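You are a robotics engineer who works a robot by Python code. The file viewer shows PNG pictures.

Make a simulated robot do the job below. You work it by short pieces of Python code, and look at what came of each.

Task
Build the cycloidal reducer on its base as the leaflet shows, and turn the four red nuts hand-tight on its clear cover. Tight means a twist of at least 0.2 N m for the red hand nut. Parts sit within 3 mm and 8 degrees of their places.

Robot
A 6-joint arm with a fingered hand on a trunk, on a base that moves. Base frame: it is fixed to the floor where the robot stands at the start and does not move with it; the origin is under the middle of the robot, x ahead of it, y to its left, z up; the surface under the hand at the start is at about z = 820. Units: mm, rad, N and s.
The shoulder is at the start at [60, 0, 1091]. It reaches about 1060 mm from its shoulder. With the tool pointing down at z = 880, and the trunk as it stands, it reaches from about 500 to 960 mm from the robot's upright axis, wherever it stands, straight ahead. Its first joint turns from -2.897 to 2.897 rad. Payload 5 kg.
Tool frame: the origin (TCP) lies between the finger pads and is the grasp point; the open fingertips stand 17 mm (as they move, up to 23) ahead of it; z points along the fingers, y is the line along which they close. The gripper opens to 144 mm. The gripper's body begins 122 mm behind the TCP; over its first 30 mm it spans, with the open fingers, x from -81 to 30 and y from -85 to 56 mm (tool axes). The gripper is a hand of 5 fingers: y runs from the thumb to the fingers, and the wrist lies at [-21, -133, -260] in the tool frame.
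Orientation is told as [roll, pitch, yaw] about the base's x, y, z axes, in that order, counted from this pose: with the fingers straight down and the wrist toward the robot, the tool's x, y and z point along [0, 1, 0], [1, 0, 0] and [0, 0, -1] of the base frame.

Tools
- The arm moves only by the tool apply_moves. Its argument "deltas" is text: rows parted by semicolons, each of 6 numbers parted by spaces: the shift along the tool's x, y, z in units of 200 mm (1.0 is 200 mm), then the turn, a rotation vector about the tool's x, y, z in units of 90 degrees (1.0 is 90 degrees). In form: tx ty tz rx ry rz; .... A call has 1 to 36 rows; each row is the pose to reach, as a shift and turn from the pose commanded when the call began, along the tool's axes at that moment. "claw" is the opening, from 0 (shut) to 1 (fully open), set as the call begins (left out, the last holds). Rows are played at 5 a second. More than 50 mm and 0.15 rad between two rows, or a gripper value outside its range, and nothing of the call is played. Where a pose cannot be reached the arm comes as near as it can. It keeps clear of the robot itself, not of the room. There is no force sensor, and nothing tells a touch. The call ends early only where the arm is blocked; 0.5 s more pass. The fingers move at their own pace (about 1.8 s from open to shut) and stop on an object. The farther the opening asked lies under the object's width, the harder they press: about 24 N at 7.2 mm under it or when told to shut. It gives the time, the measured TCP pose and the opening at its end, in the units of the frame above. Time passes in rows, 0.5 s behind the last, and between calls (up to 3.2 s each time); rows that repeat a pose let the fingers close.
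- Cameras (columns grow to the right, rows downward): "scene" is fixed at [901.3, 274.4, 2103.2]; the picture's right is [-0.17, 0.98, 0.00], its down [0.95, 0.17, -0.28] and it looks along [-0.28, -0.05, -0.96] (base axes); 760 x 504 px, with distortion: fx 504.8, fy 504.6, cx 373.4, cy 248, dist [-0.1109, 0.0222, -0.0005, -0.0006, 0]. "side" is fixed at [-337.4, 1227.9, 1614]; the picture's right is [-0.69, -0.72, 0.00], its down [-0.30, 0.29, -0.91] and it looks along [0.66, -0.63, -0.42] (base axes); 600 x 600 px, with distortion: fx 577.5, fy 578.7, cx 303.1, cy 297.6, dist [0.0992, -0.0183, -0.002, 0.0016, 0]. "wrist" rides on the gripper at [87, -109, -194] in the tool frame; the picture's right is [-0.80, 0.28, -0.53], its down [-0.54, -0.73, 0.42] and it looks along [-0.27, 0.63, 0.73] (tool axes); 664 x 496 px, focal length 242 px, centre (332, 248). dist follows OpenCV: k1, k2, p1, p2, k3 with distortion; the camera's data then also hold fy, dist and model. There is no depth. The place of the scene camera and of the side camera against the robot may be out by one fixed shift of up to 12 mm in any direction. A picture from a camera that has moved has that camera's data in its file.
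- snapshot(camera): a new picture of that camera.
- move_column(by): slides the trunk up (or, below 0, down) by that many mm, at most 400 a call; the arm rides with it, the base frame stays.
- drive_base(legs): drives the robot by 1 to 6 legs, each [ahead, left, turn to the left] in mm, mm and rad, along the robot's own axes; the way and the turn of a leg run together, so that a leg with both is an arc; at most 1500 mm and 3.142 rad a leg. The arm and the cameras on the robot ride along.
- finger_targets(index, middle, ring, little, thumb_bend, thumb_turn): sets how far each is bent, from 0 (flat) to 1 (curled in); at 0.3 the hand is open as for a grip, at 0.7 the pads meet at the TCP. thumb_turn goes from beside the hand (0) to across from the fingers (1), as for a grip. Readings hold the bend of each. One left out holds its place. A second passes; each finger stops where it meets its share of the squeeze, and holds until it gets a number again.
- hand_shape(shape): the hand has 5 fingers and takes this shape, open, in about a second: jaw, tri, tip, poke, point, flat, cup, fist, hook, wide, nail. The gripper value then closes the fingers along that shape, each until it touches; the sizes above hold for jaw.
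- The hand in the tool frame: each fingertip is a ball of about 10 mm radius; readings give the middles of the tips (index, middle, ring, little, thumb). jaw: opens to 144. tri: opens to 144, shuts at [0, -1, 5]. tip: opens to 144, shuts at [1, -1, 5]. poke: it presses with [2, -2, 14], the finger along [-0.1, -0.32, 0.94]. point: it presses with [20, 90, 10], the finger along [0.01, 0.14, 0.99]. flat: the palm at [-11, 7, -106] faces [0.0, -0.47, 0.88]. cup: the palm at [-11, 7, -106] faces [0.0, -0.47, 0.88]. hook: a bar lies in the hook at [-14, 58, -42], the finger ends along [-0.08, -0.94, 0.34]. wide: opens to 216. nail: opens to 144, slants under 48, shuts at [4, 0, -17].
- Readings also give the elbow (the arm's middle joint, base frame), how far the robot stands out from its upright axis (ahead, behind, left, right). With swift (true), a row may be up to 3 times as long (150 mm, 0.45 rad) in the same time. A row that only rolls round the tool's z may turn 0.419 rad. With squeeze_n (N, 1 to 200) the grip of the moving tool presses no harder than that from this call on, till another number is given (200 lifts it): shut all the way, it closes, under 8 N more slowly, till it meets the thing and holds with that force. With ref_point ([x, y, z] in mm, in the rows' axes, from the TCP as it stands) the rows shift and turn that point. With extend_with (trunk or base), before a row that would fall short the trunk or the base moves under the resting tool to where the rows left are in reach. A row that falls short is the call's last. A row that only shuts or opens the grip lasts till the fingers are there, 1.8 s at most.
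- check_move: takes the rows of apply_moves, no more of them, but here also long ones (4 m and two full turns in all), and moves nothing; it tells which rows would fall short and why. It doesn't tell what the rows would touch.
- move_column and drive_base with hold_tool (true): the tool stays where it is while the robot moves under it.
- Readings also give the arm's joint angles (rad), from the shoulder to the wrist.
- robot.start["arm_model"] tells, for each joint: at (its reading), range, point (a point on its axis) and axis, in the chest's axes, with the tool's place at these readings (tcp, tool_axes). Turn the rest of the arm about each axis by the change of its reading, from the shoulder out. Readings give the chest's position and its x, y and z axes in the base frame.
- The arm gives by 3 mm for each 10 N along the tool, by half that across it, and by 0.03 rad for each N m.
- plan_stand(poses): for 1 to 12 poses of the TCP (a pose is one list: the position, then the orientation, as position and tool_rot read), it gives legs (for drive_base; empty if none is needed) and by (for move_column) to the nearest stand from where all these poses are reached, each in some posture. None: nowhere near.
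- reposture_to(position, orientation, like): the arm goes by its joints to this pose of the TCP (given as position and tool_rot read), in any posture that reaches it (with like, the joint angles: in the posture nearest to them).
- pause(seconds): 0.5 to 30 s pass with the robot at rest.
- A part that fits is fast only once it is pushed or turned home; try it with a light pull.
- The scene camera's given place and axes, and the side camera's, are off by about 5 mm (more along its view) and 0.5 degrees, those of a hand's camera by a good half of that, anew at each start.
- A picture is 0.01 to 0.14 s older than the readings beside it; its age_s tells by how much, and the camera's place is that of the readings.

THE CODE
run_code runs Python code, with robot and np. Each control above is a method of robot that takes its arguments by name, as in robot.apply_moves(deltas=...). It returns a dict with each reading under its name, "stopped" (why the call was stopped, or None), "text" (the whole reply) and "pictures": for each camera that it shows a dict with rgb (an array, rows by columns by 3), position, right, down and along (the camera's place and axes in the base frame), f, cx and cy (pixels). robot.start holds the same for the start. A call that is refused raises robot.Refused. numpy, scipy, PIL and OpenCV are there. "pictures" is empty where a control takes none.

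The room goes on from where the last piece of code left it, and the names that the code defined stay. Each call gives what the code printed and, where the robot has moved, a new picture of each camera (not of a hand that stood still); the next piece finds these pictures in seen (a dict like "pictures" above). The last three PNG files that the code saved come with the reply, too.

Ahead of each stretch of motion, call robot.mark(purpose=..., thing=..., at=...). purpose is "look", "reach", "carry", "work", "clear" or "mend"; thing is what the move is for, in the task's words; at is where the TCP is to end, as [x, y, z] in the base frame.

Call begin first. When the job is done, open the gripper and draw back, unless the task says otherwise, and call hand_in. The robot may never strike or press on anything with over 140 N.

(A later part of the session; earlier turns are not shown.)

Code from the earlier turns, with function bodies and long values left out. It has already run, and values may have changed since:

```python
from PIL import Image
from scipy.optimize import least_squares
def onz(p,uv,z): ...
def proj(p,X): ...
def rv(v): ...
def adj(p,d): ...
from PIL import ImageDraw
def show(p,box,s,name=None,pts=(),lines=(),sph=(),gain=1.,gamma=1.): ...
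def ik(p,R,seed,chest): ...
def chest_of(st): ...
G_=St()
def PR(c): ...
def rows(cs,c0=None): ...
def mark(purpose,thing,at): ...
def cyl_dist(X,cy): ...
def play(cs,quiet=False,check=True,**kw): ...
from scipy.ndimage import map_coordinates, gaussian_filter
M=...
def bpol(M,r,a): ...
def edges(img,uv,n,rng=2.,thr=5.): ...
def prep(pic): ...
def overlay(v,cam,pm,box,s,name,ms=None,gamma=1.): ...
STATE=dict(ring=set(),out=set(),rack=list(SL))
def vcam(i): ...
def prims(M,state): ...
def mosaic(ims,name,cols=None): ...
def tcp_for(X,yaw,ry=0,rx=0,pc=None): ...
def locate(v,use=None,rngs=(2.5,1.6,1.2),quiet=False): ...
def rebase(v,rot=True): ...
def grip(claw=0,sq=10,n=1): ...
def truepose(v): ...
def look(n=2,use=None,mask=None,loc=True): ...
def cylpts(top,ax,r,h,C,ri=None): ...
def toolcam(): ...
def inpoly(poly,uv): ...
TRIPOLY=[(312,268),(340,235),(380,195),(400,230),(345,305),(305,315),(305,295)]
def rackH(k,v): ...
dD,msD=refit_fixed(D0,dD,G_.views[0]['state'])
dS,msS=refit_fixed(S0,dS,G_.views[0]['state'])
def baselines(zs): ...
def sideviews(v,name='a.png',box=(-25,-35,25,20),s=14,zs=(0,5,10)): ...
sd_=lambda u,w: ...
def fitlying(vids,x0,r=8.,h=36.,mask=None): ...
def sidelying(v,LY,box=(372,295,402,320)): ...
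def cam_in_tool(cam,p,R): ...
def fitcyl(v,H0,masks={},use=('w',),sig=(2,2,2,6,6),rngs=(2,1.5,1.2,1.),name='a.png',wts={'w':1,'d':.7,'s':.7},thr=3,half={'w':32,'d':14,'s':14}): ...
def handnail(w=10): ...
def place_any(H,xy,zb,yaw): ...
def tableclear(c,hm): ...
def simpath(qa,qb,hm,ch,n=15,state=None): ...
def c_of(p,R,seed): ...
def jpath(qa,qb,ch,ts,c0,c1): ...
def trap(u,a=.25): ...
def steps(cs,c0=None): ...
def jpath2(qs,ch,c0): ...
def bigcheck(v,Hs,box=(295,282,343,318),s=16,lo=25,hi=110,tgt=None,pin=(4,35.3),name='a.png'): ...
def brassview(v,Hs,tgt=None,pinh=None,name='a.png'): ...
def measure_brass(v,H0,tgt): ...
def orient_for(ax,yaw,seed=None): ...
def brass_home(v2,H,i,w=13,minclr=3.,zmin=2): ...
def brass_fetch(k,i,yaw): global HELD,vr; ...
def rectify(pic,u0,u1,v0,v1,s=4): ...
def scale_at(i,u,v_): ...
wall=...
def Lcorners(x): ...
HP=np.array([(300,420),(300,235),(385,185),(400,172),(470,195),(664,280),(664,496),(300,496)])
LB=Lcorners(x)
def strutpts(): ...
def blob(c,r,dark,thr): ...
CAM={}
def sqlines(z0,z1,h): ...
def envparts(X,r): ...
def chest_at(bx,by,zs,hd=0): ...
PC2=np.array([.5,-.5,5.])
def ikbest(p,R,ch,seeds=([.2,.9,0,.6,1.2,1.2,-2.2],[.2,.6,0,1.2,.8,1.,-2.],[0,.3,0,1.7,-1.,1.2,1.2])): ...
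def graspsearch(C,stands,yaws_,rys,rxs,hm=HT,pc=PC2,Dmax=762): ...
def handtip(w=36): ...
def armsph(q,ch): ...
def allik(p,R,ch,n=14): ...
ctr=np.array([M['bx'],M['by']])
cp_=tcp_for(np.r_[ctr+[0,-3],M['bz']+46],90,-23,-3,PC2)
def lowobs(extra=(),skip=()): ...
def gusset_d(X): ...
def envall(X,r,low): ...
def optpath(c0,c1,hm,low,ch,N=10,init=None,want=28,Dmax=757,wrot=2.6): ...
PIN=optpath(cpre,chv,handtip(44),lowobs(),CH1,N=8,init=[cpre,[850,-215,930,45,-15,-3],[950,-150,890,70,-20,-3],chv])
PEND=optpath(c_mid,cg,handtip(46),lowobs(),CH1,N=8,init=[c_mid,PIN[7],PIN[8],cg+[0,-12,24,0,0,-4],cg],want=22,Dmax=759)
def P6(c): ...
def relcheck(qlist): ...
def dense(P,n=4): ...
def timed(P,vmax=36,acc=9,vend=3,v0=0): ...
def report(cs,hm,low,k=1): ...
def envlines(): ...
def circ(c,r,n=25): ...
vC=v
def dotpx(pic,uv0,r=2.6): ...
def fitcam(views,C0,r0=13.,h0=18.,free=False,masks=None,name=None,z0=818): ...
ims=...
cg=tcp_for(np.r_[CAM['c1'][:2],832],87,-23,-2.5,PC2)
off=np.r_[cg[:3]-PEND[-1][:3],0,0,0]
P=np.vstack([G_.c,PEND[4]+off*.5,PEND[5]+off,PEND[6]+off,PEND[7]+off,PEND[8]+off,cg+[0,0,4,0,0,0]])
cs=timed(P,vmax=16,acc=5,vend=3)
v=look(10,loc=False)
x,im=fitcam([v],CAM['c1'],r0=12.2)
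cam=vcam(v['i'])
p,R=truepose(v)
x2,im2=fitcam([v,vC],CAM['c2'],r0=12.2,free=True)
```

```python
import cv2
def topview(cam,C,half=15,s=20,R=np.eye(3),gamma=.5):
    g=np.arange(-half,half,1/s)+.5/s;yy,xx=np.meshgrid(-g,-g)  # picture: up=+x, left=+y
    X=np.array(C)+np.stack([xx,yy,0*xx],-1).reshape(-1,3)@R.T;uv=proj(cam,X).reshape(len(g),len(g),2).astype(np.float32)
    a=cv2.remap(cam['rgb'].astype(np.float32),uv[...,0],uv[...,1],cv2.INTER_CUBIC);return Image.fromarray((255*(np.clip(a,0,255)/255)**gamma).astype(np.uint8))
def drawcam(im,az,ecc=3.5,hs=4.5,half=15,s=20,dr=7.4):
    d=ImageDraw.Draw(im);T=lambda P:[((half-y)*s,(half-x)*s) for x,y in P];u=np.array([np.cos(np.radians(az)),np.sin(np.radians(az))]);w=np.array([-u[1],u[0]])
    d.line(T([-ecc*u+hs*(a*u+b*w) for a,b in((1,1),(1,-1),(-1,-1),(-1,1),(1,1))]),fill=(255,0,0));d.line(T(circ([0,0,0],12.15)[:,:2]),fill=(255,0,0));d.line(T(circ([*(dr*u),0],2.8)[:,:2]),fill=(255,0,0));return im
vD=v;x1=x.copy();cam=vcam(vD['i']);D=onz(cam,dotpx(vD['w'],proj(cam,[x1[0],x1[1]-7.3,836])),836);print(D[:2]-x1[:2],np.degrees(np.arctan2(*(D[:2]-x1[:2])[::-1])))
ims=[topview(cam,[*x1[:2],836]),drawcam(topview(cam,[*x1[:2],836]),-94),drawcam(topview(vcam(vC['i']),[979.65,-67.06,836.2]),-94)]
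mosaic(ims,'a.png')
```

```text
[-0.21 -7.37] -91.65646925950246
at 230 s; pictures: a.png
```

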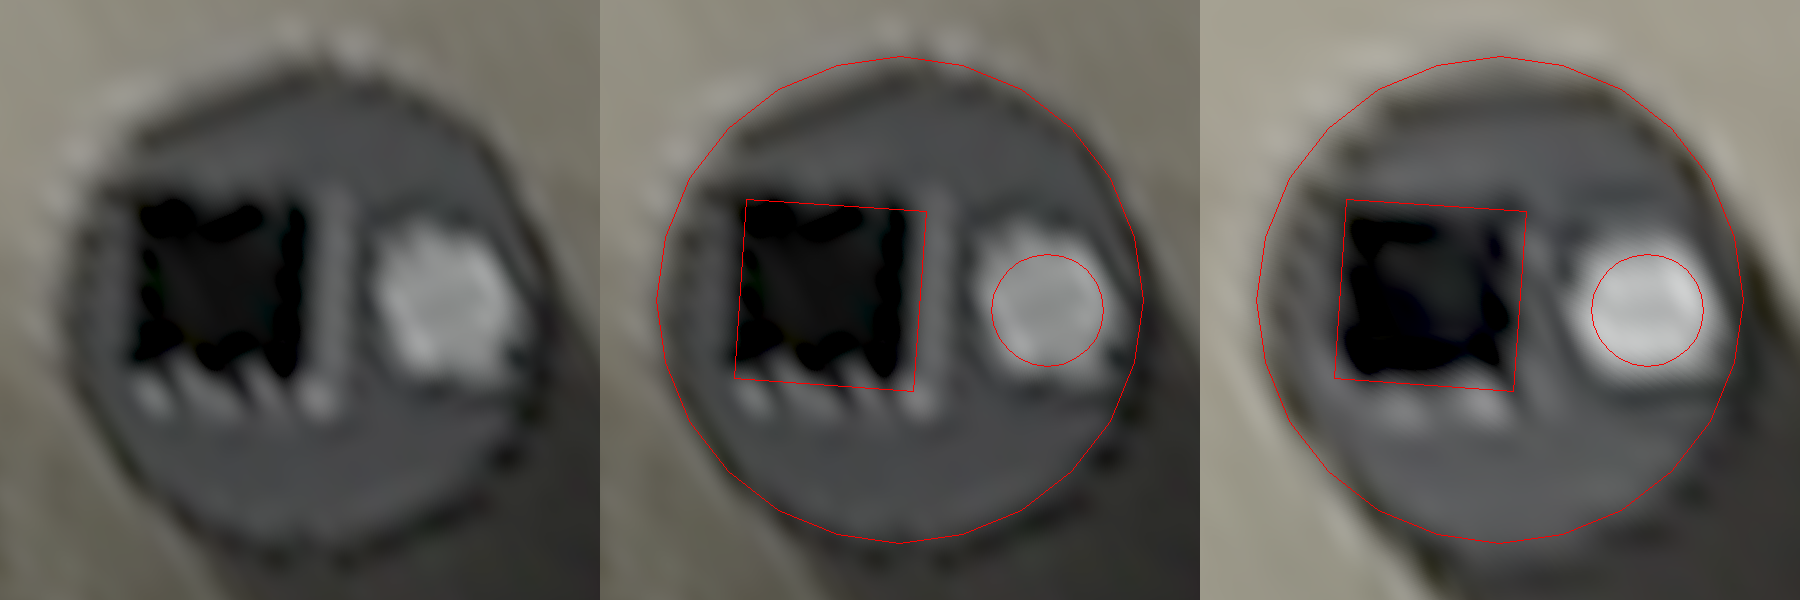

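```python
rebase(vD,rot=False)
PC2=np.array([.2,-.4,5.8]);cg=tcp_for(np.r_[x1[:2]-[.15,0],831.2],87,-23,-2.5,PC2);print(cg-G_.c)
c=G_.c.copy();play([c+(cg-c)*.55,cg])
grip(0,8)
v=look(10,loc=False);print(truepose(v)[0]-G_.c[:3],G_.st['fingertips']);cam=vcam(v['i'])
mosaic([show(cam,(295,265,355,335),10,gamma=.5),drawcam(topview(cam,[*x1[:2],836]),-93.5,ecc=4)],'a.png')
```

```text
true-cmd [-0.13 -0.17  0.38 -0.13  0.13 -0.19]
[ 0.   -0.1  -4.57  0.    0.    0.  ]
t 230.3 v 82 cmd [977.89 -66.6  836.63  87.   -23.    -2.5 ] err [0.01 1.3  3.27] [ 0.15  0.19 -0.25] w 47.9 stop None q [0.225, 1.171, 0.0, 0.665, -1.922, -1.396, 1.393] chest [99.7, -39.4, 1051.6]
t 232.4 v 82 cmd [977.89 -66.6  836.63  87.   -23.    -2.5 ] err [-0.59  0.4   1.57] [ 0.02 -0.03 -0.2 ] w 20.6 stop None q [0.225, 1.173, 0.0, 0.663, -1.923, -1.395, 1.391] chest [99.9, -39.5, 1051.5]
[1.5, 16.3, 4.5] [-2.6, -25.2, 4.4]
[ 0.54 -0.15  2.03] [[1.5, 16.3, 4.5], [-11.8, -5.5, -74.7], [-35.2, -10.2, -85.9], [-51.5, -10.3, -94.3], [-2.6, -25.2, 4.4]]
at 232 s; pictures: scene, wrist, side, a.png
```

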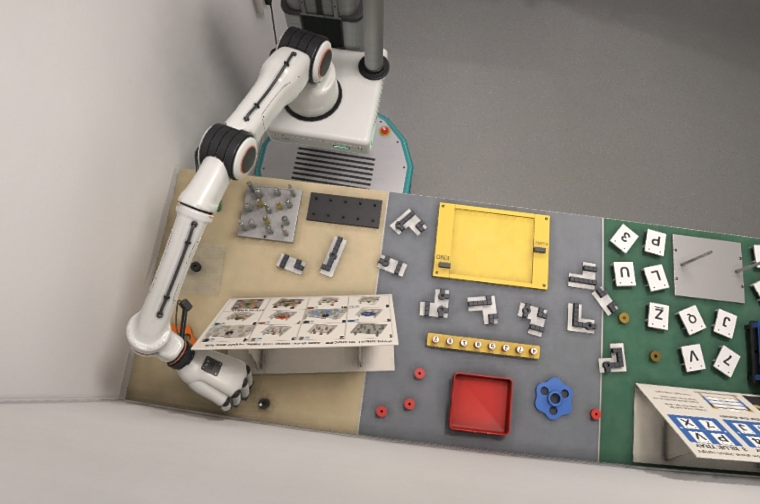

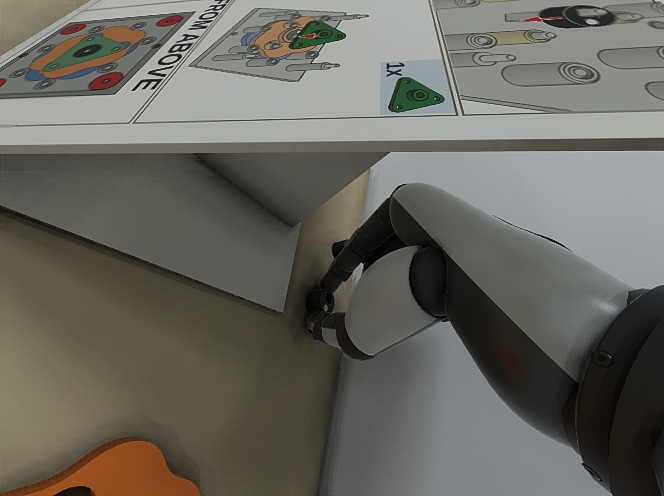

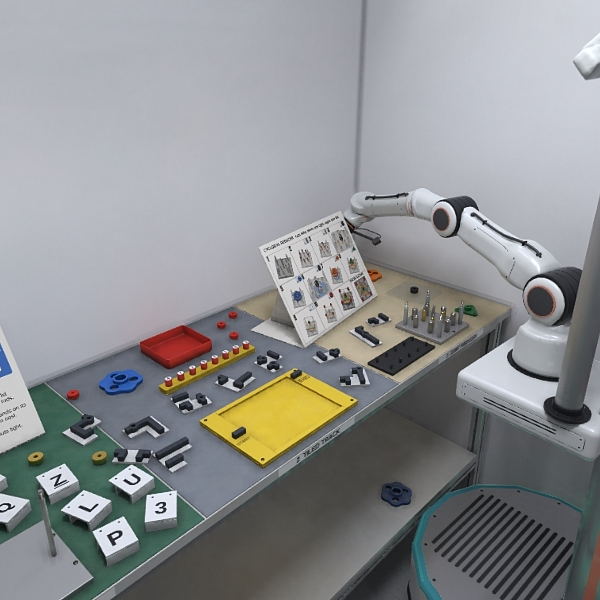

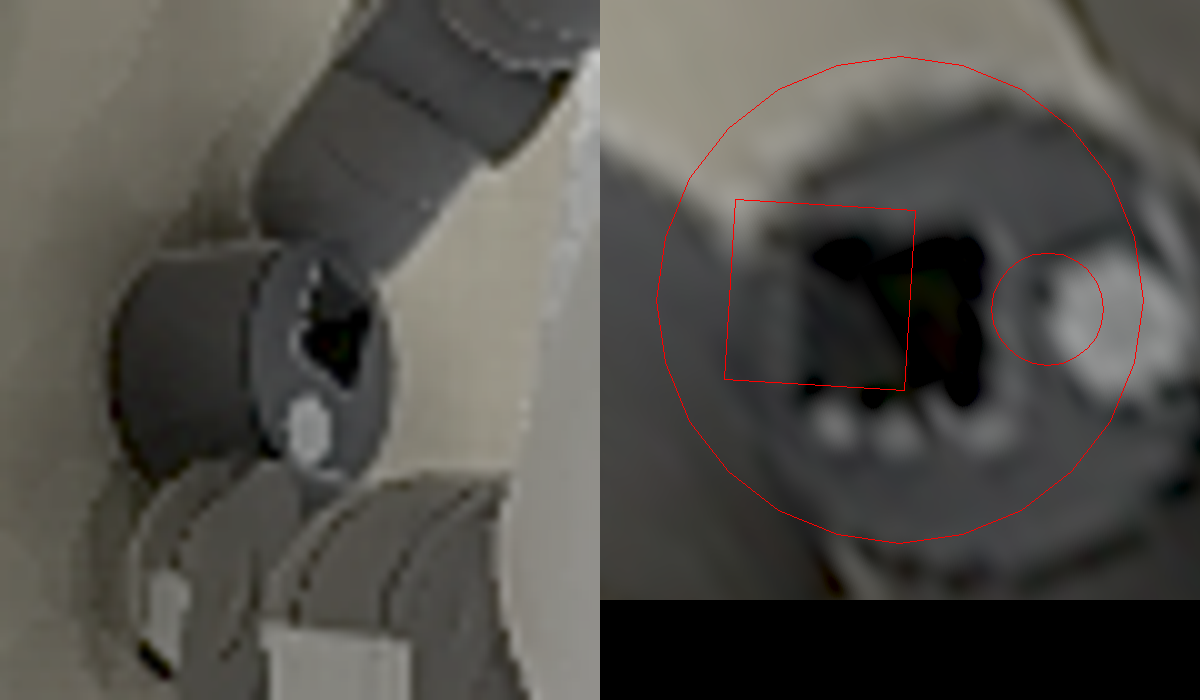

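```python
mark('carry','lower cam',cp_)
c=G_.c.copy();play([c+[0,0,3,0,0,0],c+[-.3,-.5,7,0,0,0],c+[-.6,-1.5,12,0,0,-.5],c+[-1,-3,15,0,0,-1.5]])
v=look(10,loc=False);print(truepose(v)[0]-G_.c[:3],G_.st['fingertips']);cam=vcam(v['i'])
show(cam,(295,265,355,335),12,'a.png',gamma=.5)
```

```text
t 233.7 v 83 cmd [976.89 -69.6  851.63  87.   -23.    -4.  ] err [-0.89  0.4  -0.53] [-0.04  0.08 -0.08] w 18.6 stop None q [0.239, 1.166, 0.0, 0.654, -1.888, -1.431, 1.405] chest [100.2, -39.4, 1051.5]
[ 0.25 -0.26 -0.18] [[1.2, 17.9, 6.4], [-11.8, -5.0, -79.2], [-36.0, -8.2, -89.2], [-51.7, -9.0, -96.1], [-1.0, -23.6, 4.4]]
at 234 s; pictures: scene, wrist, side, a.png
```

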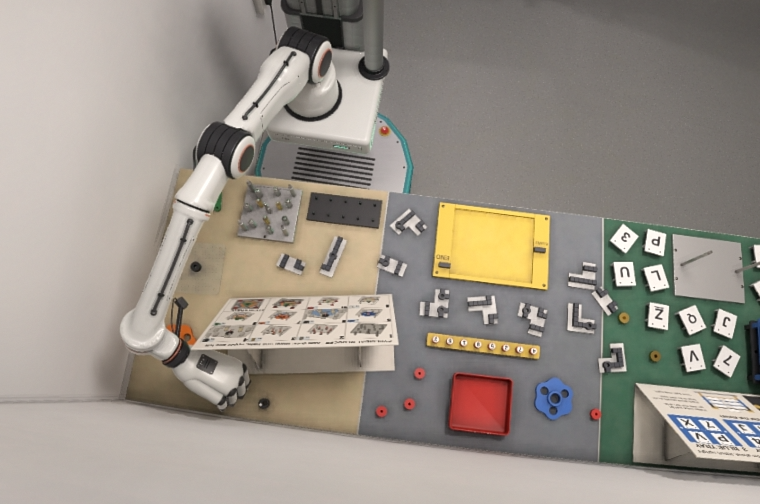

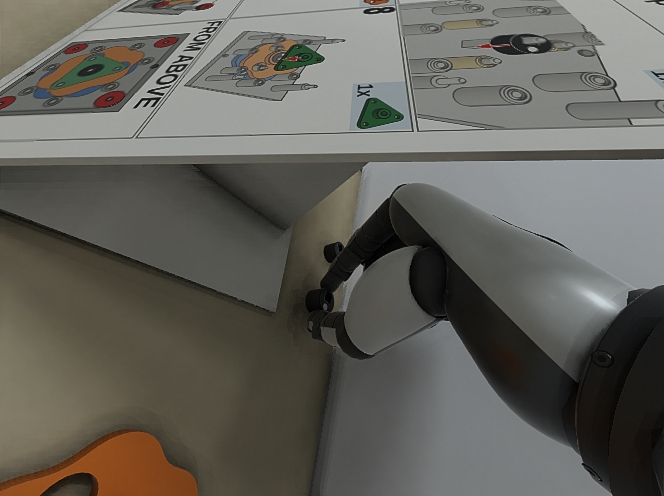

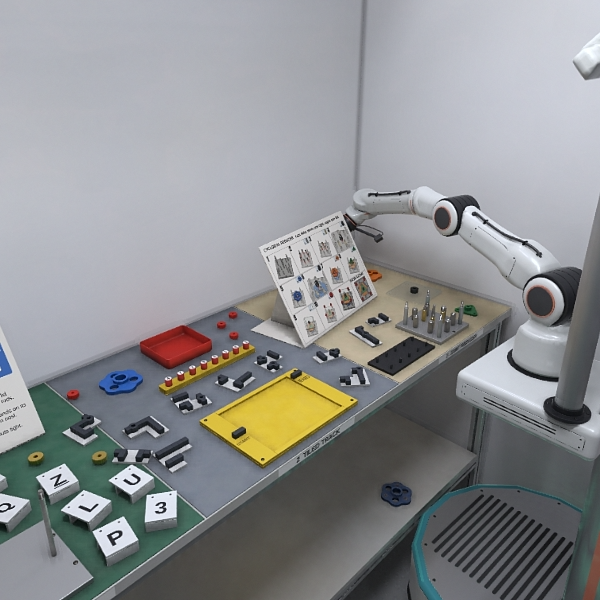

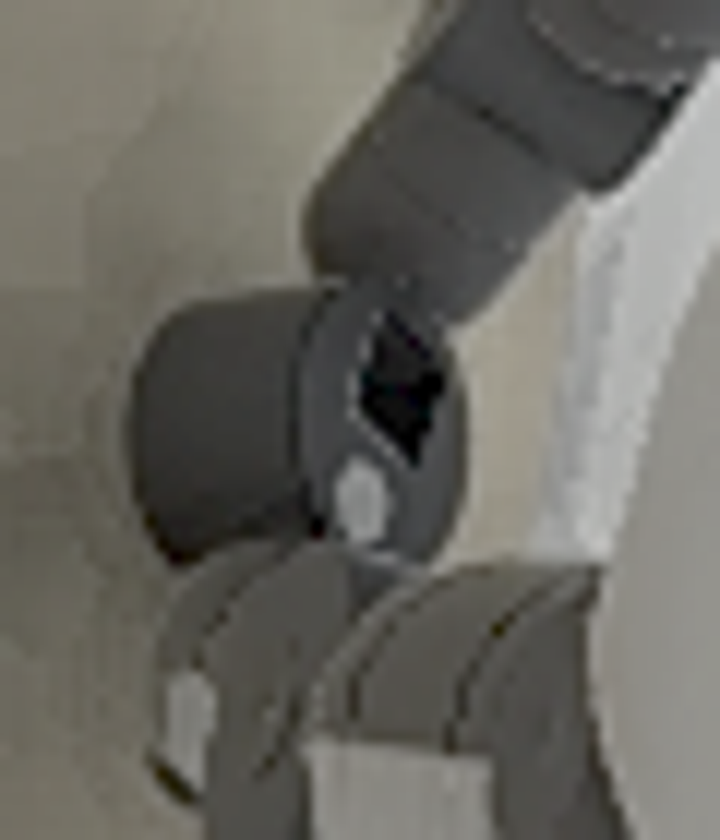

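```python
def cam_model(Cp,Cr,C):
    # Cp: top centre, Cr columns: u (toward dot), w, down
    X,T,tag=cylpts(Cp,Cr[:,2],12.15,18,C,None);X=list(X);T=list(T);tag=list(tag);u,w,d=Cr.T
    dd=C-Cp;dd-=d*(dd@d);a0=np.arctan2(dd@w,dd@u)
    for a in a0+np.linspace(-1.1,1.1,9): X.append(Cp+12*(np.cos(a)*u+np.sin(a)*w));T.append(-np.sin(a)*u+np.cos(a)*w);tag.append('n')
    for s_ in(1,-1):
        for t_ in(-2.4,-.8,.8,2.4):
            X.append(Cp+(-4+s_*4.5)*u+t_*w);T.append(w);tag.append('h');X.append(Cp+(-4+t_)*u+s_*4.5*w);T.append(u);tag.append('h')
    for a in np.linspace(0,2*np.pi,12,endpoint=False): X.append(Cp+7.3*u+3.4*(np.cos(a)*u+np.sin(a)*w)-.1*d);T.append(-np.sin(a)*u+np.cos(a)*w);tag.append('d')
    return np.array(X),np.array(T),np.array(tag)
def fitmodel(v,Pp,Pr,model,masks,sig=(1,1,1,4,4,4),rngs=(2,1.5,1.2,1.),use=('w',),thr=3,name='a.png',half={'w':22,'d':12,'s':12},piv=None,gamma=.5,wts={'w':1,'d':.7,'s':.7},tagw={},prior=None,quiet=False):
    p,R=truepose(v);cams={'w':toolcam(),'d':cam_in_tool(adj(v['d'],dD),p,R),'s':cam_in_tool(adj(v['s'],dS),p,R)}
    piv=np.zeros(3) if piv is None else np.array(piv);pv=Pp+Pr@piv
    def mk(x): Rr=rv(np.radians(x[3:]))@Pr;return pv+x[:3]-Rr@piv,Rr
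    x=np.zeros(6)
    for rng in rngs:
        O=[]
        for k in use:
            cam=cams[k];X,T,tag=model(*mk(x),cam['position']);uv=proj(cam,X);t=proj(cam,X+.2*T)-uv;t/=np.linalg.norm(t,axis=1,keepdims=True);n=np.c_[-t[:,1],t[:,0]]
            inb=(uv[:,0]>5)&(uv[:,0]<v[k]['rgb'].shape[1]-6)&(uv[:,1]>5)&(uv[:,1]<v[k]['rgb'].shape[0]-6)
            e,g,good=edges(prep(v[k]),uv,n,rng if k=='w' else min(rng,1.2),thr);good&=inb&(tag!='x')
            for m in masks.get(k,[]): good&=~(m(X,uv) if callable(m) else inpoly(np.array(m),uv))
            O.append((k,good,e[good],n[good],(np.minimum(g/10,1)*np.array([tagw.get(a,1) for a in tag]))[good]))
        def f(x):
            r=np.concatenate([((proj(cams[k],model(*mk(x),cams[k]['position'])[0][ok])-e)*n).sum(1)*wts[k]*w/.3 for k,ok,e,n,w in O])
            return np.r_[np.sign(r)*np.sqrt(.6*1.44*np.log1p((r/1.2)**2)),x/np.array(sig),prior(*mk(x)) if prior else []]
        s=least_squares(f,x);x=s.x
    sd=np.sqrt(np.diag(np.linalg.inv(s.jac.T@s.jac)))
    if not quiet: print('fit x',x,'sd',sd,'n',[int(o[1].sum()) for o in O],'cost',round(s.cost/max(sum(o[1].sum() for o in O),1),2))
    if name:
        ims=[]
        for k in half:
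            cam=cams[k];X,T,tag=model(*mk(x),cam['position']);uv=proj(cam,X[tag!='x']);c0=uv.mean(0).round().astype(int);hh=half[k];box=(c0[0]-hh,c0[1]-hh,c0[0]+hh,c0[1]+hh);sc=(840 if len(half)<3 else 600)/(2*hh)
            im=show(v[k],box,sc,gamma=gamma if k=='w' else .75);d=ImageDraw.Draw(im)
            for UU,col in [(uv,(255,0,0))]+[(o[2],(0,255,0)) for o in O if o[0]==k]:
                for u in (UU+.5-box[:2])*sc: d.ellipse([u[0]-1.5,u[1]-1.5,u[0]+1.5,u[1]+1.5],fill=col)
            ims.append(im)
        mosaic(ims,name)
    return mk(x)
def framez(az): a=np.radians(az);return np.array([[np.cos(a),np.sin(a),0],[np.sin(a),-np.cos(a),0],[0,0,-1.]]).T
vG=G_.views[83];p,R=truepose(vG)
CP0=(np.array([979.2,-70.4,836])-p)@R;CR0=R.T@framez(-93.5);print(CP0,CR0)
TC=np.array([(150,640),(175,570),(230,530),(340,530),(400,560),(480,550),(620,550),(620,840),(150,840)])/12+[295,265]-.5
TI=np.array([(290,230),(310,285),(360,270),(420,290),(470,335),(600,200),(450,0)])/12+[295,265]-.5
vH=v
CP,CR=fitmodel(vH,CP0+[0,1,0],CR0,cam_model,{'w':[TC,TI]},piv=[0,0,4],half={'w':22},sig=(1,1.5,.7,4,4,5))
p,R=truepose(vH);print('top',CP,'axis base',np.degrees(R@CR[:,2])[:2],'dot az',np.degrees(np.arctan2(*(R@CR[:,0])[1::-1])))
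```

```text
[ 0.08 -3.72  2.68] [[-0.01  0.92  0.39]
 [-1.    0.01 -0.04]
 [-0.04 -0.39  0.92]]
fit x [ 0.77 -0.69  0.05 -0.26  0.86  1.91] sd [0.25 0.34 0.59 1.22 0.76 1.5 ] n [61] cost 0.12
top [ 0.79 -3.48  2.75] axis base [-0.82  2.51] dot az -95.03480292470637
at 234 s; pictures: a.png
```

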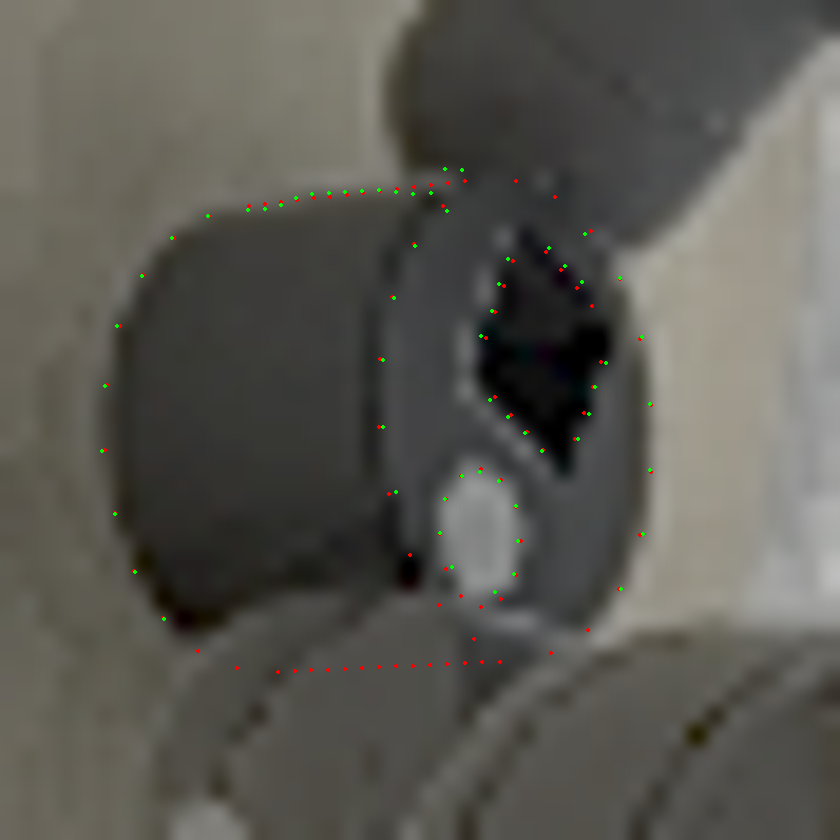

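```python
def pose_for(Pp,Pr,Xw,Rw,seed):
    R=Rw@Pr.T;return c_of(np.array(Xw)-R@Pp,R,seed)
AZL=-90+M['ba'];AZU=90+M['ba']
def cam_c(zb,az,seed=None,CPR=None):
    Cp,Cr=CPR or (CP,CR);F=framez(az);return pose_for(Cp,Cr,np.r_[ctr+4*F[:2,0],M['bz']+zb+18],F,G_.c if seed is None else seed)
def cyls2(state,skip=()):
    o={k:(p[1],p[2],p[3],p[5]) for k,p in prims(M,state).items() if p[0]=='cyl' and k not in skip}
    for i in range(3): o['pin%d'%i]=(*bpol(M,30,120*i),3.5,M['bz']+42.3)
    return o
def bind2(c,hm,skip=('xctr',),n=3):
    o=cyls2(STATE,skip);p,R=PR(c);X=p+hm[:,:3]@R.T;D=cyl_dist(X,list(o.values()))-hm[:,3:4];ks=list(o)
    return [(ks[j],round(float(D[:,j].min()),1),int(D[:,j].argmin())) for j in np.argsort(D.min(0))[:n]]
def shifted(hm,dy):
    hm=hm.copy();w=np.clip((hm[:,2]+100)/100,0,1)*(np.arange(len(hm))<28);hm[:,1]+=dy*w;return hm
for zb in(36,33,31,28,25):
    c=cam_c(zb,AZL);print(zb,c.round(1),bind2(c,shifted(handtip(20),-2.5)),bind2(c,handtip(30)))
chv=cam_c(68,AZL);ch=chest_of(G_.st)
hmc=np.vstack([handtip(20),[np.r_[CP+CR[:,2]*9,15]]])
POUT=optpath(G_.c,chv+[0,0,22,0,0,0],hmc,lowobs(skip=('c1',)),ch,N=13,init=[G_.c,PEND[5],PEND[2],PIN[6],PIN[4],PIN[3],[740,-190,935,50,-18,-3],[620,-130,935,72,-21,-3],chv+[0,0,22,0,0,0]],want=26,Dmax=752)
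q=np.array(G_.st['joint angles'])
for c in list(POUT)+[chv,cam_c(31,AZL)]: q,e=ik(*PR(c),q,ch);print(q.round(2),round(e,5),end=' | ')
```

```text
36 [507.8 -86.7 885.1  94.7 -23.9  -1.5] [('pin2', 5.5, 13), ('pin1', 7.2, 0), ('outS2', 8.4, 13)] [('pin1', 5.5, 0), ('pin2', 5.5, 13), ('outS2', 8.4, 13)]
33 [507.8 -86.7 882.1  94.7 -23.9  -1.5] [('pin2', 3.9, 13), ('pin1', 5.3, 1), ('outS2', 5.9, 13)] [('pin1', 3.8, 0), ('pin2', 3.9, 13), ('outS2', 5.9, 13)]
31 [507.8 -86.7 880.1  94.7 -23.9  -1.5] [('pin2', 3.0, 13), ('pin1', 4.0, 1), ('outS2', 4.4, 13)] [('pin1', 2.9, 1), ('pin2', 3.0, 13), ('outS2', 4.4, 13)]
28 [507.8 -86.7 877.1  94.7 -23.9  -1.5] [('pin2', 1.9, 14), ('pin1', 2.2, 1), ('outS2', 2.3, 13)] [('pin1', 0.9, 1), ('pin2', 2.2, 13), ('outS1', 2.3, 0)]
25 [507.8 -86.7 874.1  94.7 -23.9  -1.5] [('pin1', 0.3, 2), ('pin2', 0.4, 14), ('outS2', 0.6, 13)] [('pin1', -0.6, 1), ('outS1', 0.5, 0), ('outS2', 0.6, 13)]
[976.9 -69.6 851.6  87.  -23.   -4. ] [19. 22. 84. 26. 35.  7.] 749
[973.7 -88.3 862.5  85.7 -22.5  -8.2] [26. 26. 50. 35. 56. 17.] 752
[ 970.7 -112.6  875.4   80.9  -21.1   -8.4] [26. 26. 33. 52. 69. 30.] 749
[ 962.9 -141.4  885.8   74.   -19.8   -5.9] [27. 30. 26. 68. 54. 41.] 736
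[ 949.1 -170.9  895.3   66.3  -18.8   -2.2] [28. 40. 26. 84. 42. 50.] 719
[ 928.7 -198.4  904.7   59.3  -18.     1.4] [30. 56. 26. 98. 40. 60.] 703
[ 901.6 -220.1  914.1   54.2  -17.5    4.4] [ 31.  80.  26. 109.  50.  70.] 684
[ 867.  -231.7  923.7   52.   -17.3    6. ] [ 26. 114.  26. 112.  59.  79.] 658
[ 825.1 -229.5  932.9   53.3  -17.6    6.4] [ 35. 156.  30. 108.  70.  89.] 623
[ 778.  -217.2  941.2   57.2  -18.2    6. ] [ 42. 204.  37. 113.  97.  97.] 582
[ 727.4 -197.7  947.9   62.9  -19.1    5. ] [ 70. 257.  46. 114.  88. 103.] 537
[ 674.3 -173.3  952.3   69.9  -20.2    3.7] [109. 314.  56. 133.  98. 108.] 491
[ 619.6 -145.8  953.3   77.7  -21.4    2.1] [154. 374.  67. 161.  48. 109.] 446
[ 563.9 -116.5  949.6   86.1  -22.6    0.3] [197. 436.  77. 199.  26. 105.] 402
[507.8 -86.7 939.1  94.7 -23.9  -1.5] [235. 498.  89. 237.  20.  94.] 359
[ 0.24  1.17  0.    0.65 -1.89 -1.43  1.4 ] 0.0 | [ 0.28  1.19  0.    0.61 -1.8  -1.5   1.44] 0.0 | [ 0.31  1.15  0.    0.66 -1.82 -1.47  1.48] 0.0 | [ 0.33  1.05  0.    0.79 -1.9  -1.36  1.5 ] 0.0 | [ 0.34  0.95  0.    0.92 -2.02 -1.22  1.55] 0.0 | [ 0.35  0.85  0.    1.04 -2.14 -1.12  1.62] 0.0 | [ 0.37  0.76  0.    1.15 -2.23 -1.05  1.68] 0.0 | [ 0.38  0.66  0.    1.29 -2.27 -1.01  1.68] 0.0 | [ 0.41  0.54  0.    1.46 -2.24 -0.99  1.59] 0.0 | [ 0.43  0.41  0.    1.63 -2.19 -1.    1.46] 0.0 | [ 0.46  0.28  0.    1.81 -2.11 -1.04  1.3 ] 0.0 | [ 0.5   0.16  0.    1.97 -2.04 -1.12  1.14] 0.0 | [ 0.53  0.04  0.    2.12 -1.97 -1.22  1.  ] 0.0 | [ 0.58 -0.06  0.    2.25 -1.93 -1.35  0.87] 0.0 | [ 0.62 -0.14  0.    2.38 -1.91 -1.47  0.75] 0.0 | [ 0.62 -0.1   0.    2.41 -1.91 -1.41  0.67] 0.0 | [ 0.62 -0.01  0.    2.43 -1.91 -1.32  0.55] 0.0 |
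at 234 s; pictures: none, as the robot has not moved
```

```python
P=np.vstack([POUT[:-1],chv+[14,-7,27,-2,0,0],chv+[0,0,10,0,0,0],chv])
cs=timed(P,vmax=30,acc=7,vend=3);report(cs,hmc,lowobs(skip=('c1',)));print(len(cs))
print(robot.check_move(deltas=rows(cs[::2]+[chv,cam_c(50,AZL),cam_c(31,AZL)]))['text'][:200])
mark('carry','lower cam',cam_c(31,AZL));play(cs);print(G_.st['fingertips'])
v=look(16,mask=[TRIPOLY]);p,R=truepose(v);print('true-cmd',p-G_.c[:3])
def measure_cam(v,az,name='a.png',use=('w',),**kw):
    global CP,CR
    CP,CR=fitmodel(v,CP,CR,cam_model,{'w':[TC,TI]},piv=[0,0,4],use=use,name=name,**{'sig':(1,1,.5,3,4,3),**kw})
    p,R=truepose(v);hb=p+R@(CP-4*CR[:,0]+18*CR[:,2]);o=hb-np.r_[ctr,M['bz']]
    print('top',CP,'hole bottom - shaft foot',o,'lean',np.degrees(R@CR[:,2])[:2],'daz',(np.degrees(np.arctan2(*(R@CR[:,0])[1::-1]))-az+180)%360-180);return o
o=measure_cam(v,AZL)
cam=vcam(v['i']);show(cam,(260,250,380,350),8,'b.png',gamma=.6,lines=sqlines(0,36,4)+[(circ(np.r_[ctr,M['bz']+61],4),(0,255,0))])
```

```text
[8, 13, 22, 26, 25, 25, 26, 26, 25, 25, 28, 31, 36, 41, 46, 51, 56, 60, 51, 32, 24, 31, 28, 20, 10, 1, -1] steps [29.06  0.12]
27
every row is in reach
fingertips at the last pose, as now bent (base frame): [[507.0, -68.0, 874.0], [486.0, -95.0, 956.0], [505.0, -97.0, 975.0], [516.0, -98.0, 988.0], [511.0, -110.0, 875.0]]
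t 240.2 v 84 cmd [507.75 -86.66 917.1   94.65 -23.93  -1.54] err [-0.45  0.26 -0.8 ] [ 0.01  0.04 -0.06] w 18.8 stop None q [0.616, -0.091, 0.0, 2.4, -1.911, -1.412, 0.677] chest [97.4, -38.5, 1050.4]
[[2.4, 17.8, 5.5], [-12.4, -3.8, -77.2], [-35.9, -8.3, -87.4], [-52.0, -9.1, -96.5], [-1.9, -24.9, 5.4]]
locate n 420 med 0.15 dp [-0.69  0.18 -0.27] [-0.05 -0.02 -0.06]
true-cmd [-0.83 -0.42 -0.64]
fit x [-0.55 -0.49 -0.09 -1.29  0.48 -2.4 ] sd [0.2  0.27 0.45 1.18 0.8  1.38] n [60] cost 0.11
top [ 0.21 -3.98  2.68] hole bottom - shaft foot [-0.62 -0.86 67.66] lean [-0.44  0.16] daz 2.6783516542546977
at 240 s; pictures: scene, wrist, side, a.png, b.png
```

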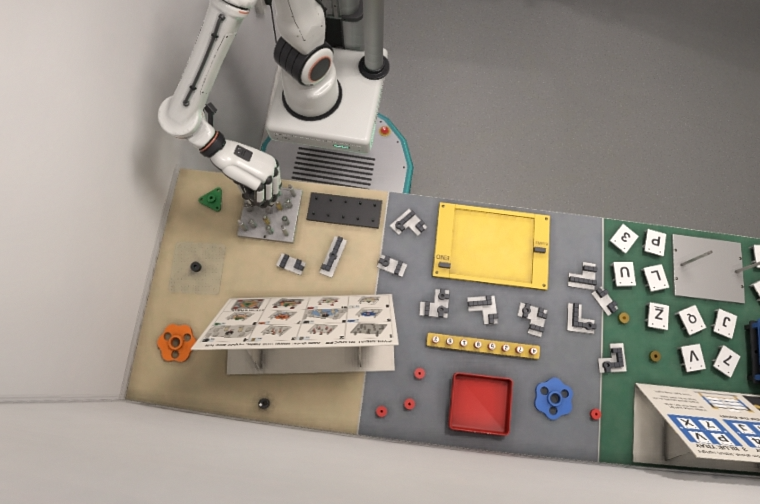

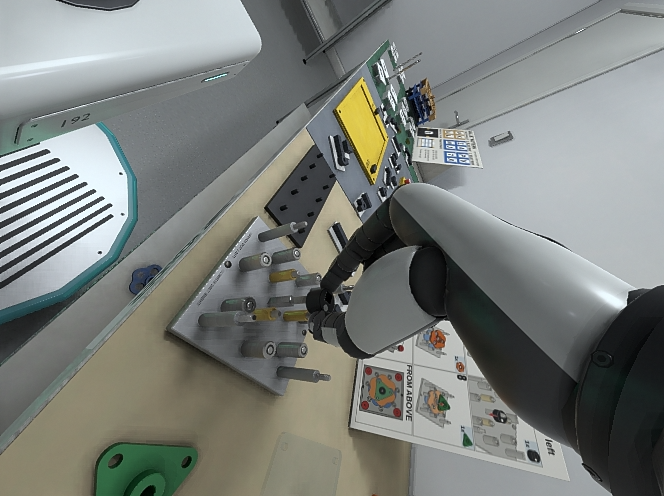

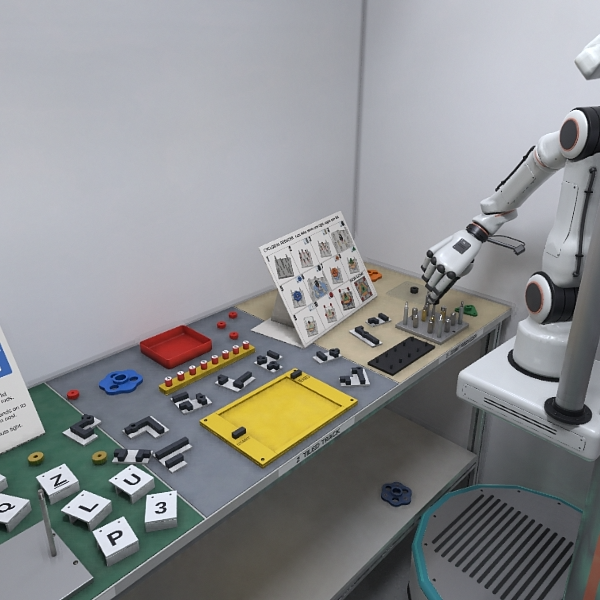

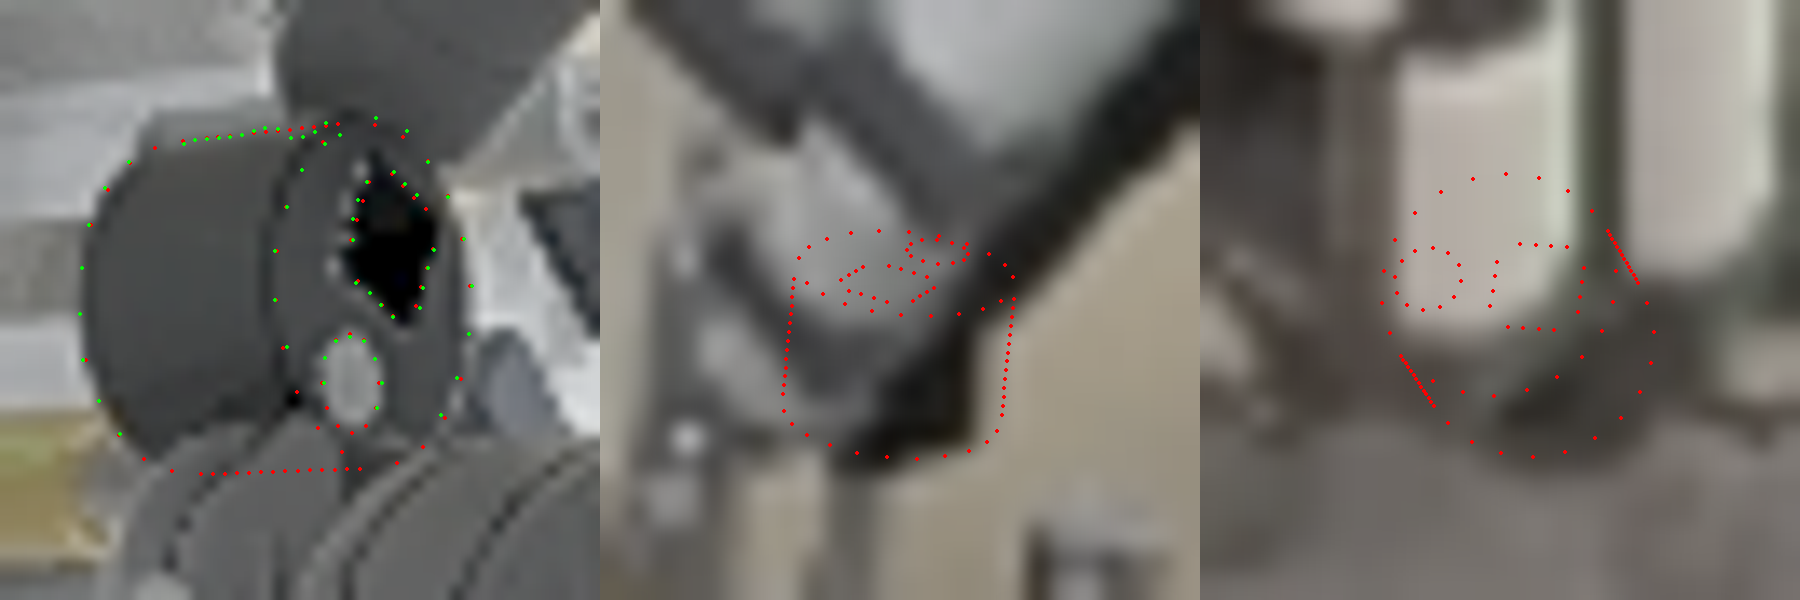

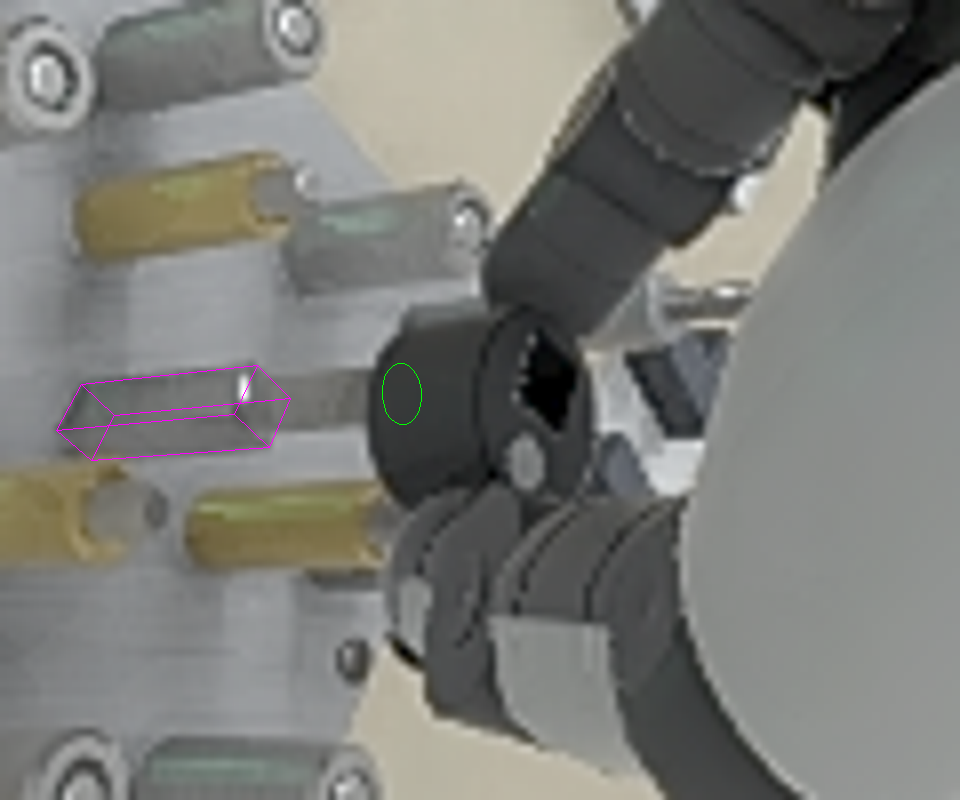

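```python
def fixedcheck(v,model=None,PPR=None,name='a.png',c=None,half=(22,22),z=45):
    p,R=truepose(v);ims=[];pm=prims(M,v['state']);pm['ctr']=('cyl',M['bx'],M['by'],4,M['bz']+36,M['bz']+61)
    for k,cam,hh in(('d',adj(v['d'],dD),half[0]),('s',adj(v['s'],dS),half[1])):
        c0=proj(cam,np.r_[ctr if c is None else c,M['bz']+z]).round().astype(int);box=(c0[0]-hh,c0[1]-hh,c0[0]+hh,c0[1]+hh);sc=880/(2*hh)
        im=overlay(v,cam,{k_:e for k_,e in pm.items() if e[0]=='cyl'},box,sc,None,gamma=.8);d=ImageDraw.Draw(im)
        if model:
            X,T,tag=model(p+R@PPR[0],R@PPR[1],cam['position'])
            for u in (proj(cam,X[tag!='x'])+.5-box[:2])*sc: d.ellipse([u[0]-1.5,u[1]-1.5,u[0]+1.5,u[1]+1.5],fill=(0,255,255))
        ims.append(im)
    mosaic(ims,name)
fixedcheck(v,cam_model,(CP,CR))
```

```text
at 240 s; pictures: a.png
```

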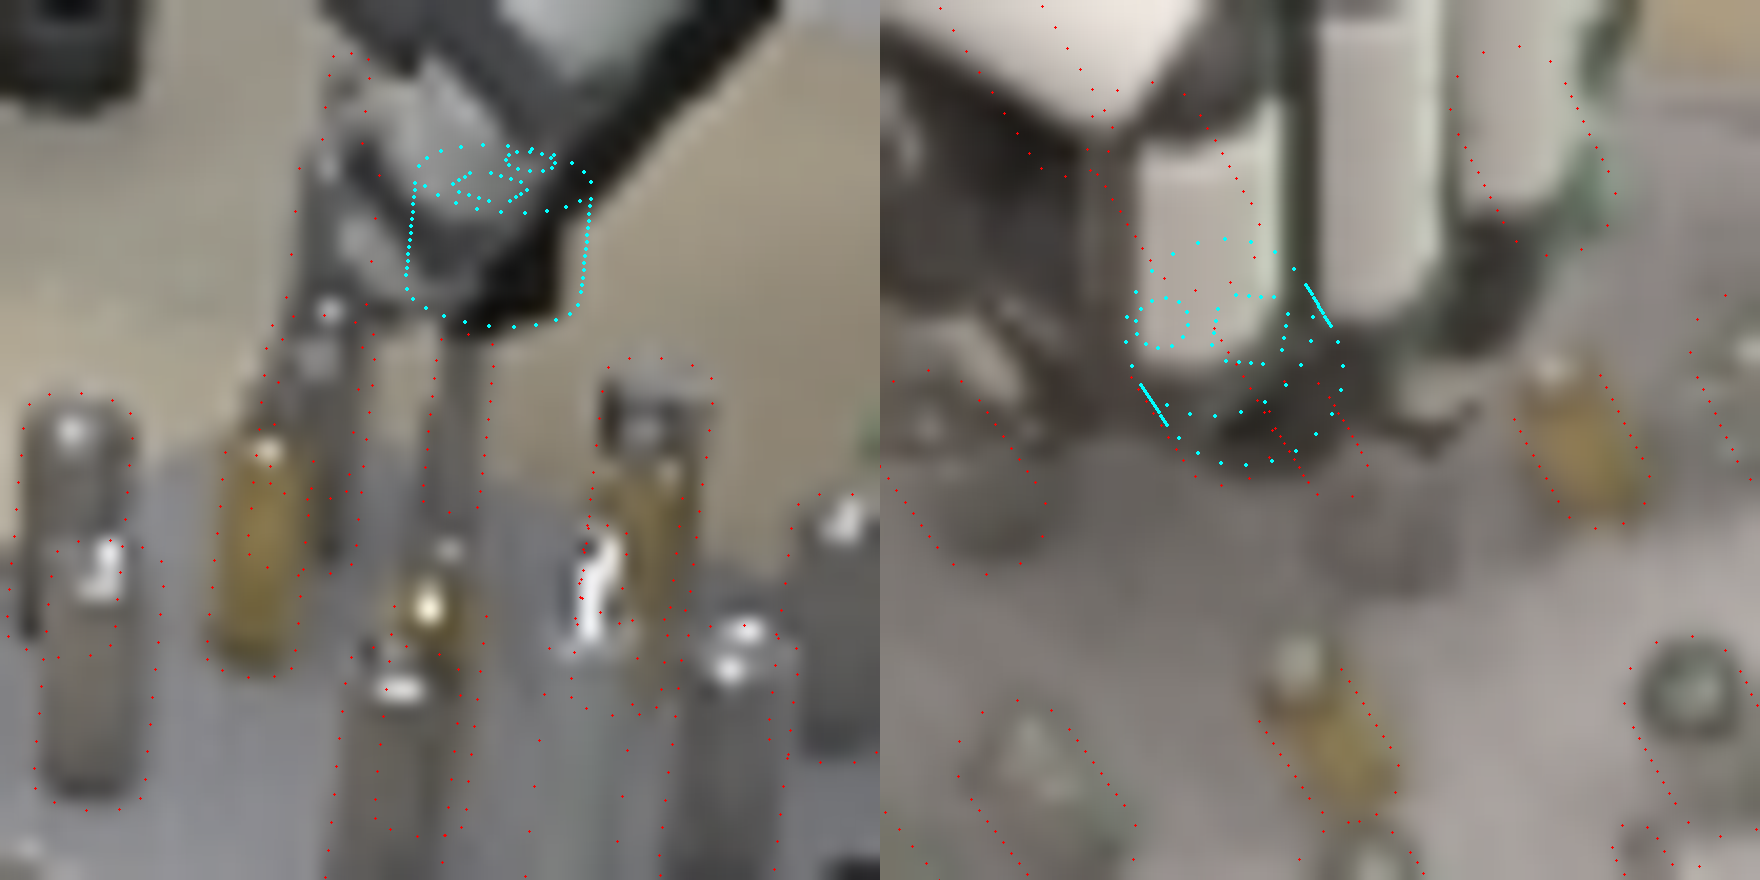

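```python
v=look(40,mask=[TRIPOLY]);p,R=truepose(v);cd=adj(v['d'],dD);cs_=adj(v['s'],dS)
def lin(pic): return (pic['rgb'].astype(float)/255)**2.2
def edge_area(pic,uv,n,half=2.6):
    L=lin(pic).mean(2);s=np.linspace(-half,half,41);out=[]
    for u,m in zip(uv,n):
        pr=map_coordinates(L,(u+s[:,None]*m).T[::-1],order=1);a,b=pr[:4].mean(),pr[-4:].mean()
        out.append(half-((pr-a)/(b-a)).mean()*2*half)
    return np.array(out)
def sil(cam,top,ax,r,h):
    X,T,tag=cylpts(top,ax,r,h,cam['position'],None);uv=proj(cam,X);t=proj(cam,X+.2*T)-uv;t/=np.linalg.norm(t,axis=1,keepdims=True);n=np.c_[-t[:,1],t[:,0]]
    n*=np.sign(((uv-proj(cam,top+ax*h/2))*n).sum(1))[:,None];return X,uv,n,tag
X,uv,n,tag=sil(cd,p+R@CP,R@CR[:,2],12.15,18);right=(tag=='s')&(n[:,0]>0);print('cam right',edge_area(v['d'],uv[right],n[right],2.)[6:].round(2));b=tag=='b';print('cam bottom',np.c_[n[b],edge_area(v['d'],uv[b],n[b],2.)].round(2).tolist())
X,uv,n,tag=sil(cd,np.r_[ctr,M['bz']+61],np.array([0,0,-1.]),4,16)
for sg in(1,-1): m=(tag=='s')&(n[:,0]*sg>0);print('shaft',sg,edge_area(v['d'],uv[m],n[m],1.5).round(2))
for i in(0,):
    X,uv,n,tag=sil(cd,np.r_[bpol(M,30,0),M['bz']+36],np.array([0,0,-1.]),6.4,36)
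    for sg in(1,-1): m=(tag=='s')&(n[:,0]*sg>0);print('brass',sg,edge_area(v['d'],uv[m],n[m],1.8).round(2))
X,uv,n,tag=sil(cs_,p+R@CP,R@CR[:,2],12.15,18);b=tag=='b';print('scene bottom',np.c_[n[b],edge_area(v['s'],uv[b],n[b],2.)].round(2).tolist())
rayd=R@(CP-toolcam()['position']);rayd/=np.linalg.norm(rayd);print('px per mm along the ray',proj(cd,p+R@CP+rayd)-proj(cd,p+R@CP),proj(cs_,p+R@CP+rayd)-proj(cs_,p+R@CP),rayd)
for i in(vC['i'],vD['i'],83):
    V=dict(G_.views[i]);V['state']=STATE;V['mask']=[HP];V['dp']=np.zeros(6);locate(V,use=('L',))
```

```text
locate n 419 med 0.15 dp [-0.7   0.17 -0.27] [-0.04 -0.02 -0.05]
cam right [-0.75 -0.81 -0.81 -0.8  -0.77 -0.76 -0.75 -0.74]
cam bottom [[0.89, 0.46, -0.71], [0.57, 0.82, -0.59], [0.32, 0.95, -0.15], [0.15, 0.99, 0.07], [0.02, 1.0, 0.33], [-0.09, 1.0, 0.74], [-0.21, 0.98, 4.33], [-0.34, 0.94, 0.86], [-0.5, 0.87, 0.41], [-0.72, 0.7, -4.45], [-0.96, 0.28, -16.64]]
shaft 1 [-0.23 -0.24 -0.22 -0.2  -0.19 -0.18 -0.19 -0.19 -0.19 -0.18 -0.17 -0.16 -0.16 -0.15]
shaft -1 [-0.19 -0.17 -0.15 -0.15 -0.18 -0.2  -0.22 -0.09  0.06  0.22  0.32  0.39  0.45  0.49]
brass 1 [-1.42 -1.27 -1.08 -1.02 -0.93 -0.79 -0.61 -0.9  -3.23  0.24 -0.15 -0.04  0.07 -0.19]
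brass -1 [-7.41  1.78  0.07  0.19  0.36  0.52  0.46  0.29  0.11  0.07  0.04  0.09  0.25  0.03]
scene bottom [[0.93, -0.36, 1.63], [1.0, -0.07, 1.64], [0.97, 0.22, 0.99], [0.88, 0.48, 0.6], [0.72, 0.7, 1.01], [0.52, 0.86, 0.87], [0.28, 0.96, 0.67], [0.03, 1.0, 0.63], [-0.24, 0.97, 0.48], [-0.5, 0.86, 0.54], [-0.73, 0.68, 2.45]]
px per mm along the ray [-0.31  0.17] [0.19 0.34] [ 0.63  0.51 -0.59]
locate n 34 med 0.05 dp [-0.76  0.55  0.61] [-0.01 -0.01 -0.  ]
numpy/_core/fromnumeric.py:3860: RuntimeWarning: Mean of empty slice.
  return _methods._mean(a, axis=axis, dtype=dtype,
numpy/_core/_methods.py:144: RuntimeWarning: invalid value encountered in scalar divide
  ret = ret.dtype.type(ret / rcount)
locate n 0 med nan dp [0. 0. 0.] [0. 0. 0.]
locate n 0 med nan dp [0. 0. 0.] [0. 0. 0.]
at 240 s; pictures: none, as the robot has not moved
```

```python
rt=CP-toolcam()['position'];CP=CP+2.0*rt/np.linalg.norm(rt)
def hole_off(v):
    p,R=truepose(v);return p+R@(CP-4*CR[:,0]+18*CR[:,2])-np.r_[ctr,M['bz']]
rebase(v,rot=False);o=hole_off(v);print(o)
c=G_.c.copy();c[:2]-=o[:2]
play([c+[0,0,z-o[2],0,0,0] for z in(64.5,62.5,61,59.7,58.4,57)])
CP_,CR_=CP.copy(),CR.copy()
v2=look(10,mask=[TRIPOLY]);print('true-cmd',truepose(v2)[0]-G_.c[:3],G_.st['fingertips'])
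o=measure_cam(v2,AZL,sig=(1,1,1,4,6,3))
```

```text
true-cmd [-0.83 -0.43 -0.65 -0.05  0.01  0.01]
[ 0.63  0.16 66.48]
t 241.8 v 86 cmd [506.29 -87.26 906.97  94.65 -23.93  -1.54] err [ 0.01  0.86 -0.87] [ 0.01  0.04 -0.06] w 17.3 stop None q [0.616, -0.072, 0.0, 2.41, -1.911, -1.388, 0.646] chest [97.4, -38.5, 1050.4]
locate n 400 med 0.15 dp [-0.42  0.04  0.24] [-0.04 -0.02 -0.04]
true-cmd [ 0.16  0.42 -0.13] [[0.8, 18.4, 5.7], [-12.4, -3.8, -77.2], [-35.9, -8.3, -87.4], [-50.9, -10.1, -95.3], [-1.3, -24.0, 5.1]]
fit x [ 0.71  0.22 -0.52 -0.82  0.35  2.73] sd [0.3  0.41 0.71 1.22 0.78 1.3 ] n [60] cost 0.14
top [ 0.16 -3.    3.81] hole bottom - shaft foot [-0.7   1.03 57.2 ] lean [-1.  2.] daz 0.5262973347893194
at 242 s; pictures: scene, wrist, side, a.png
```

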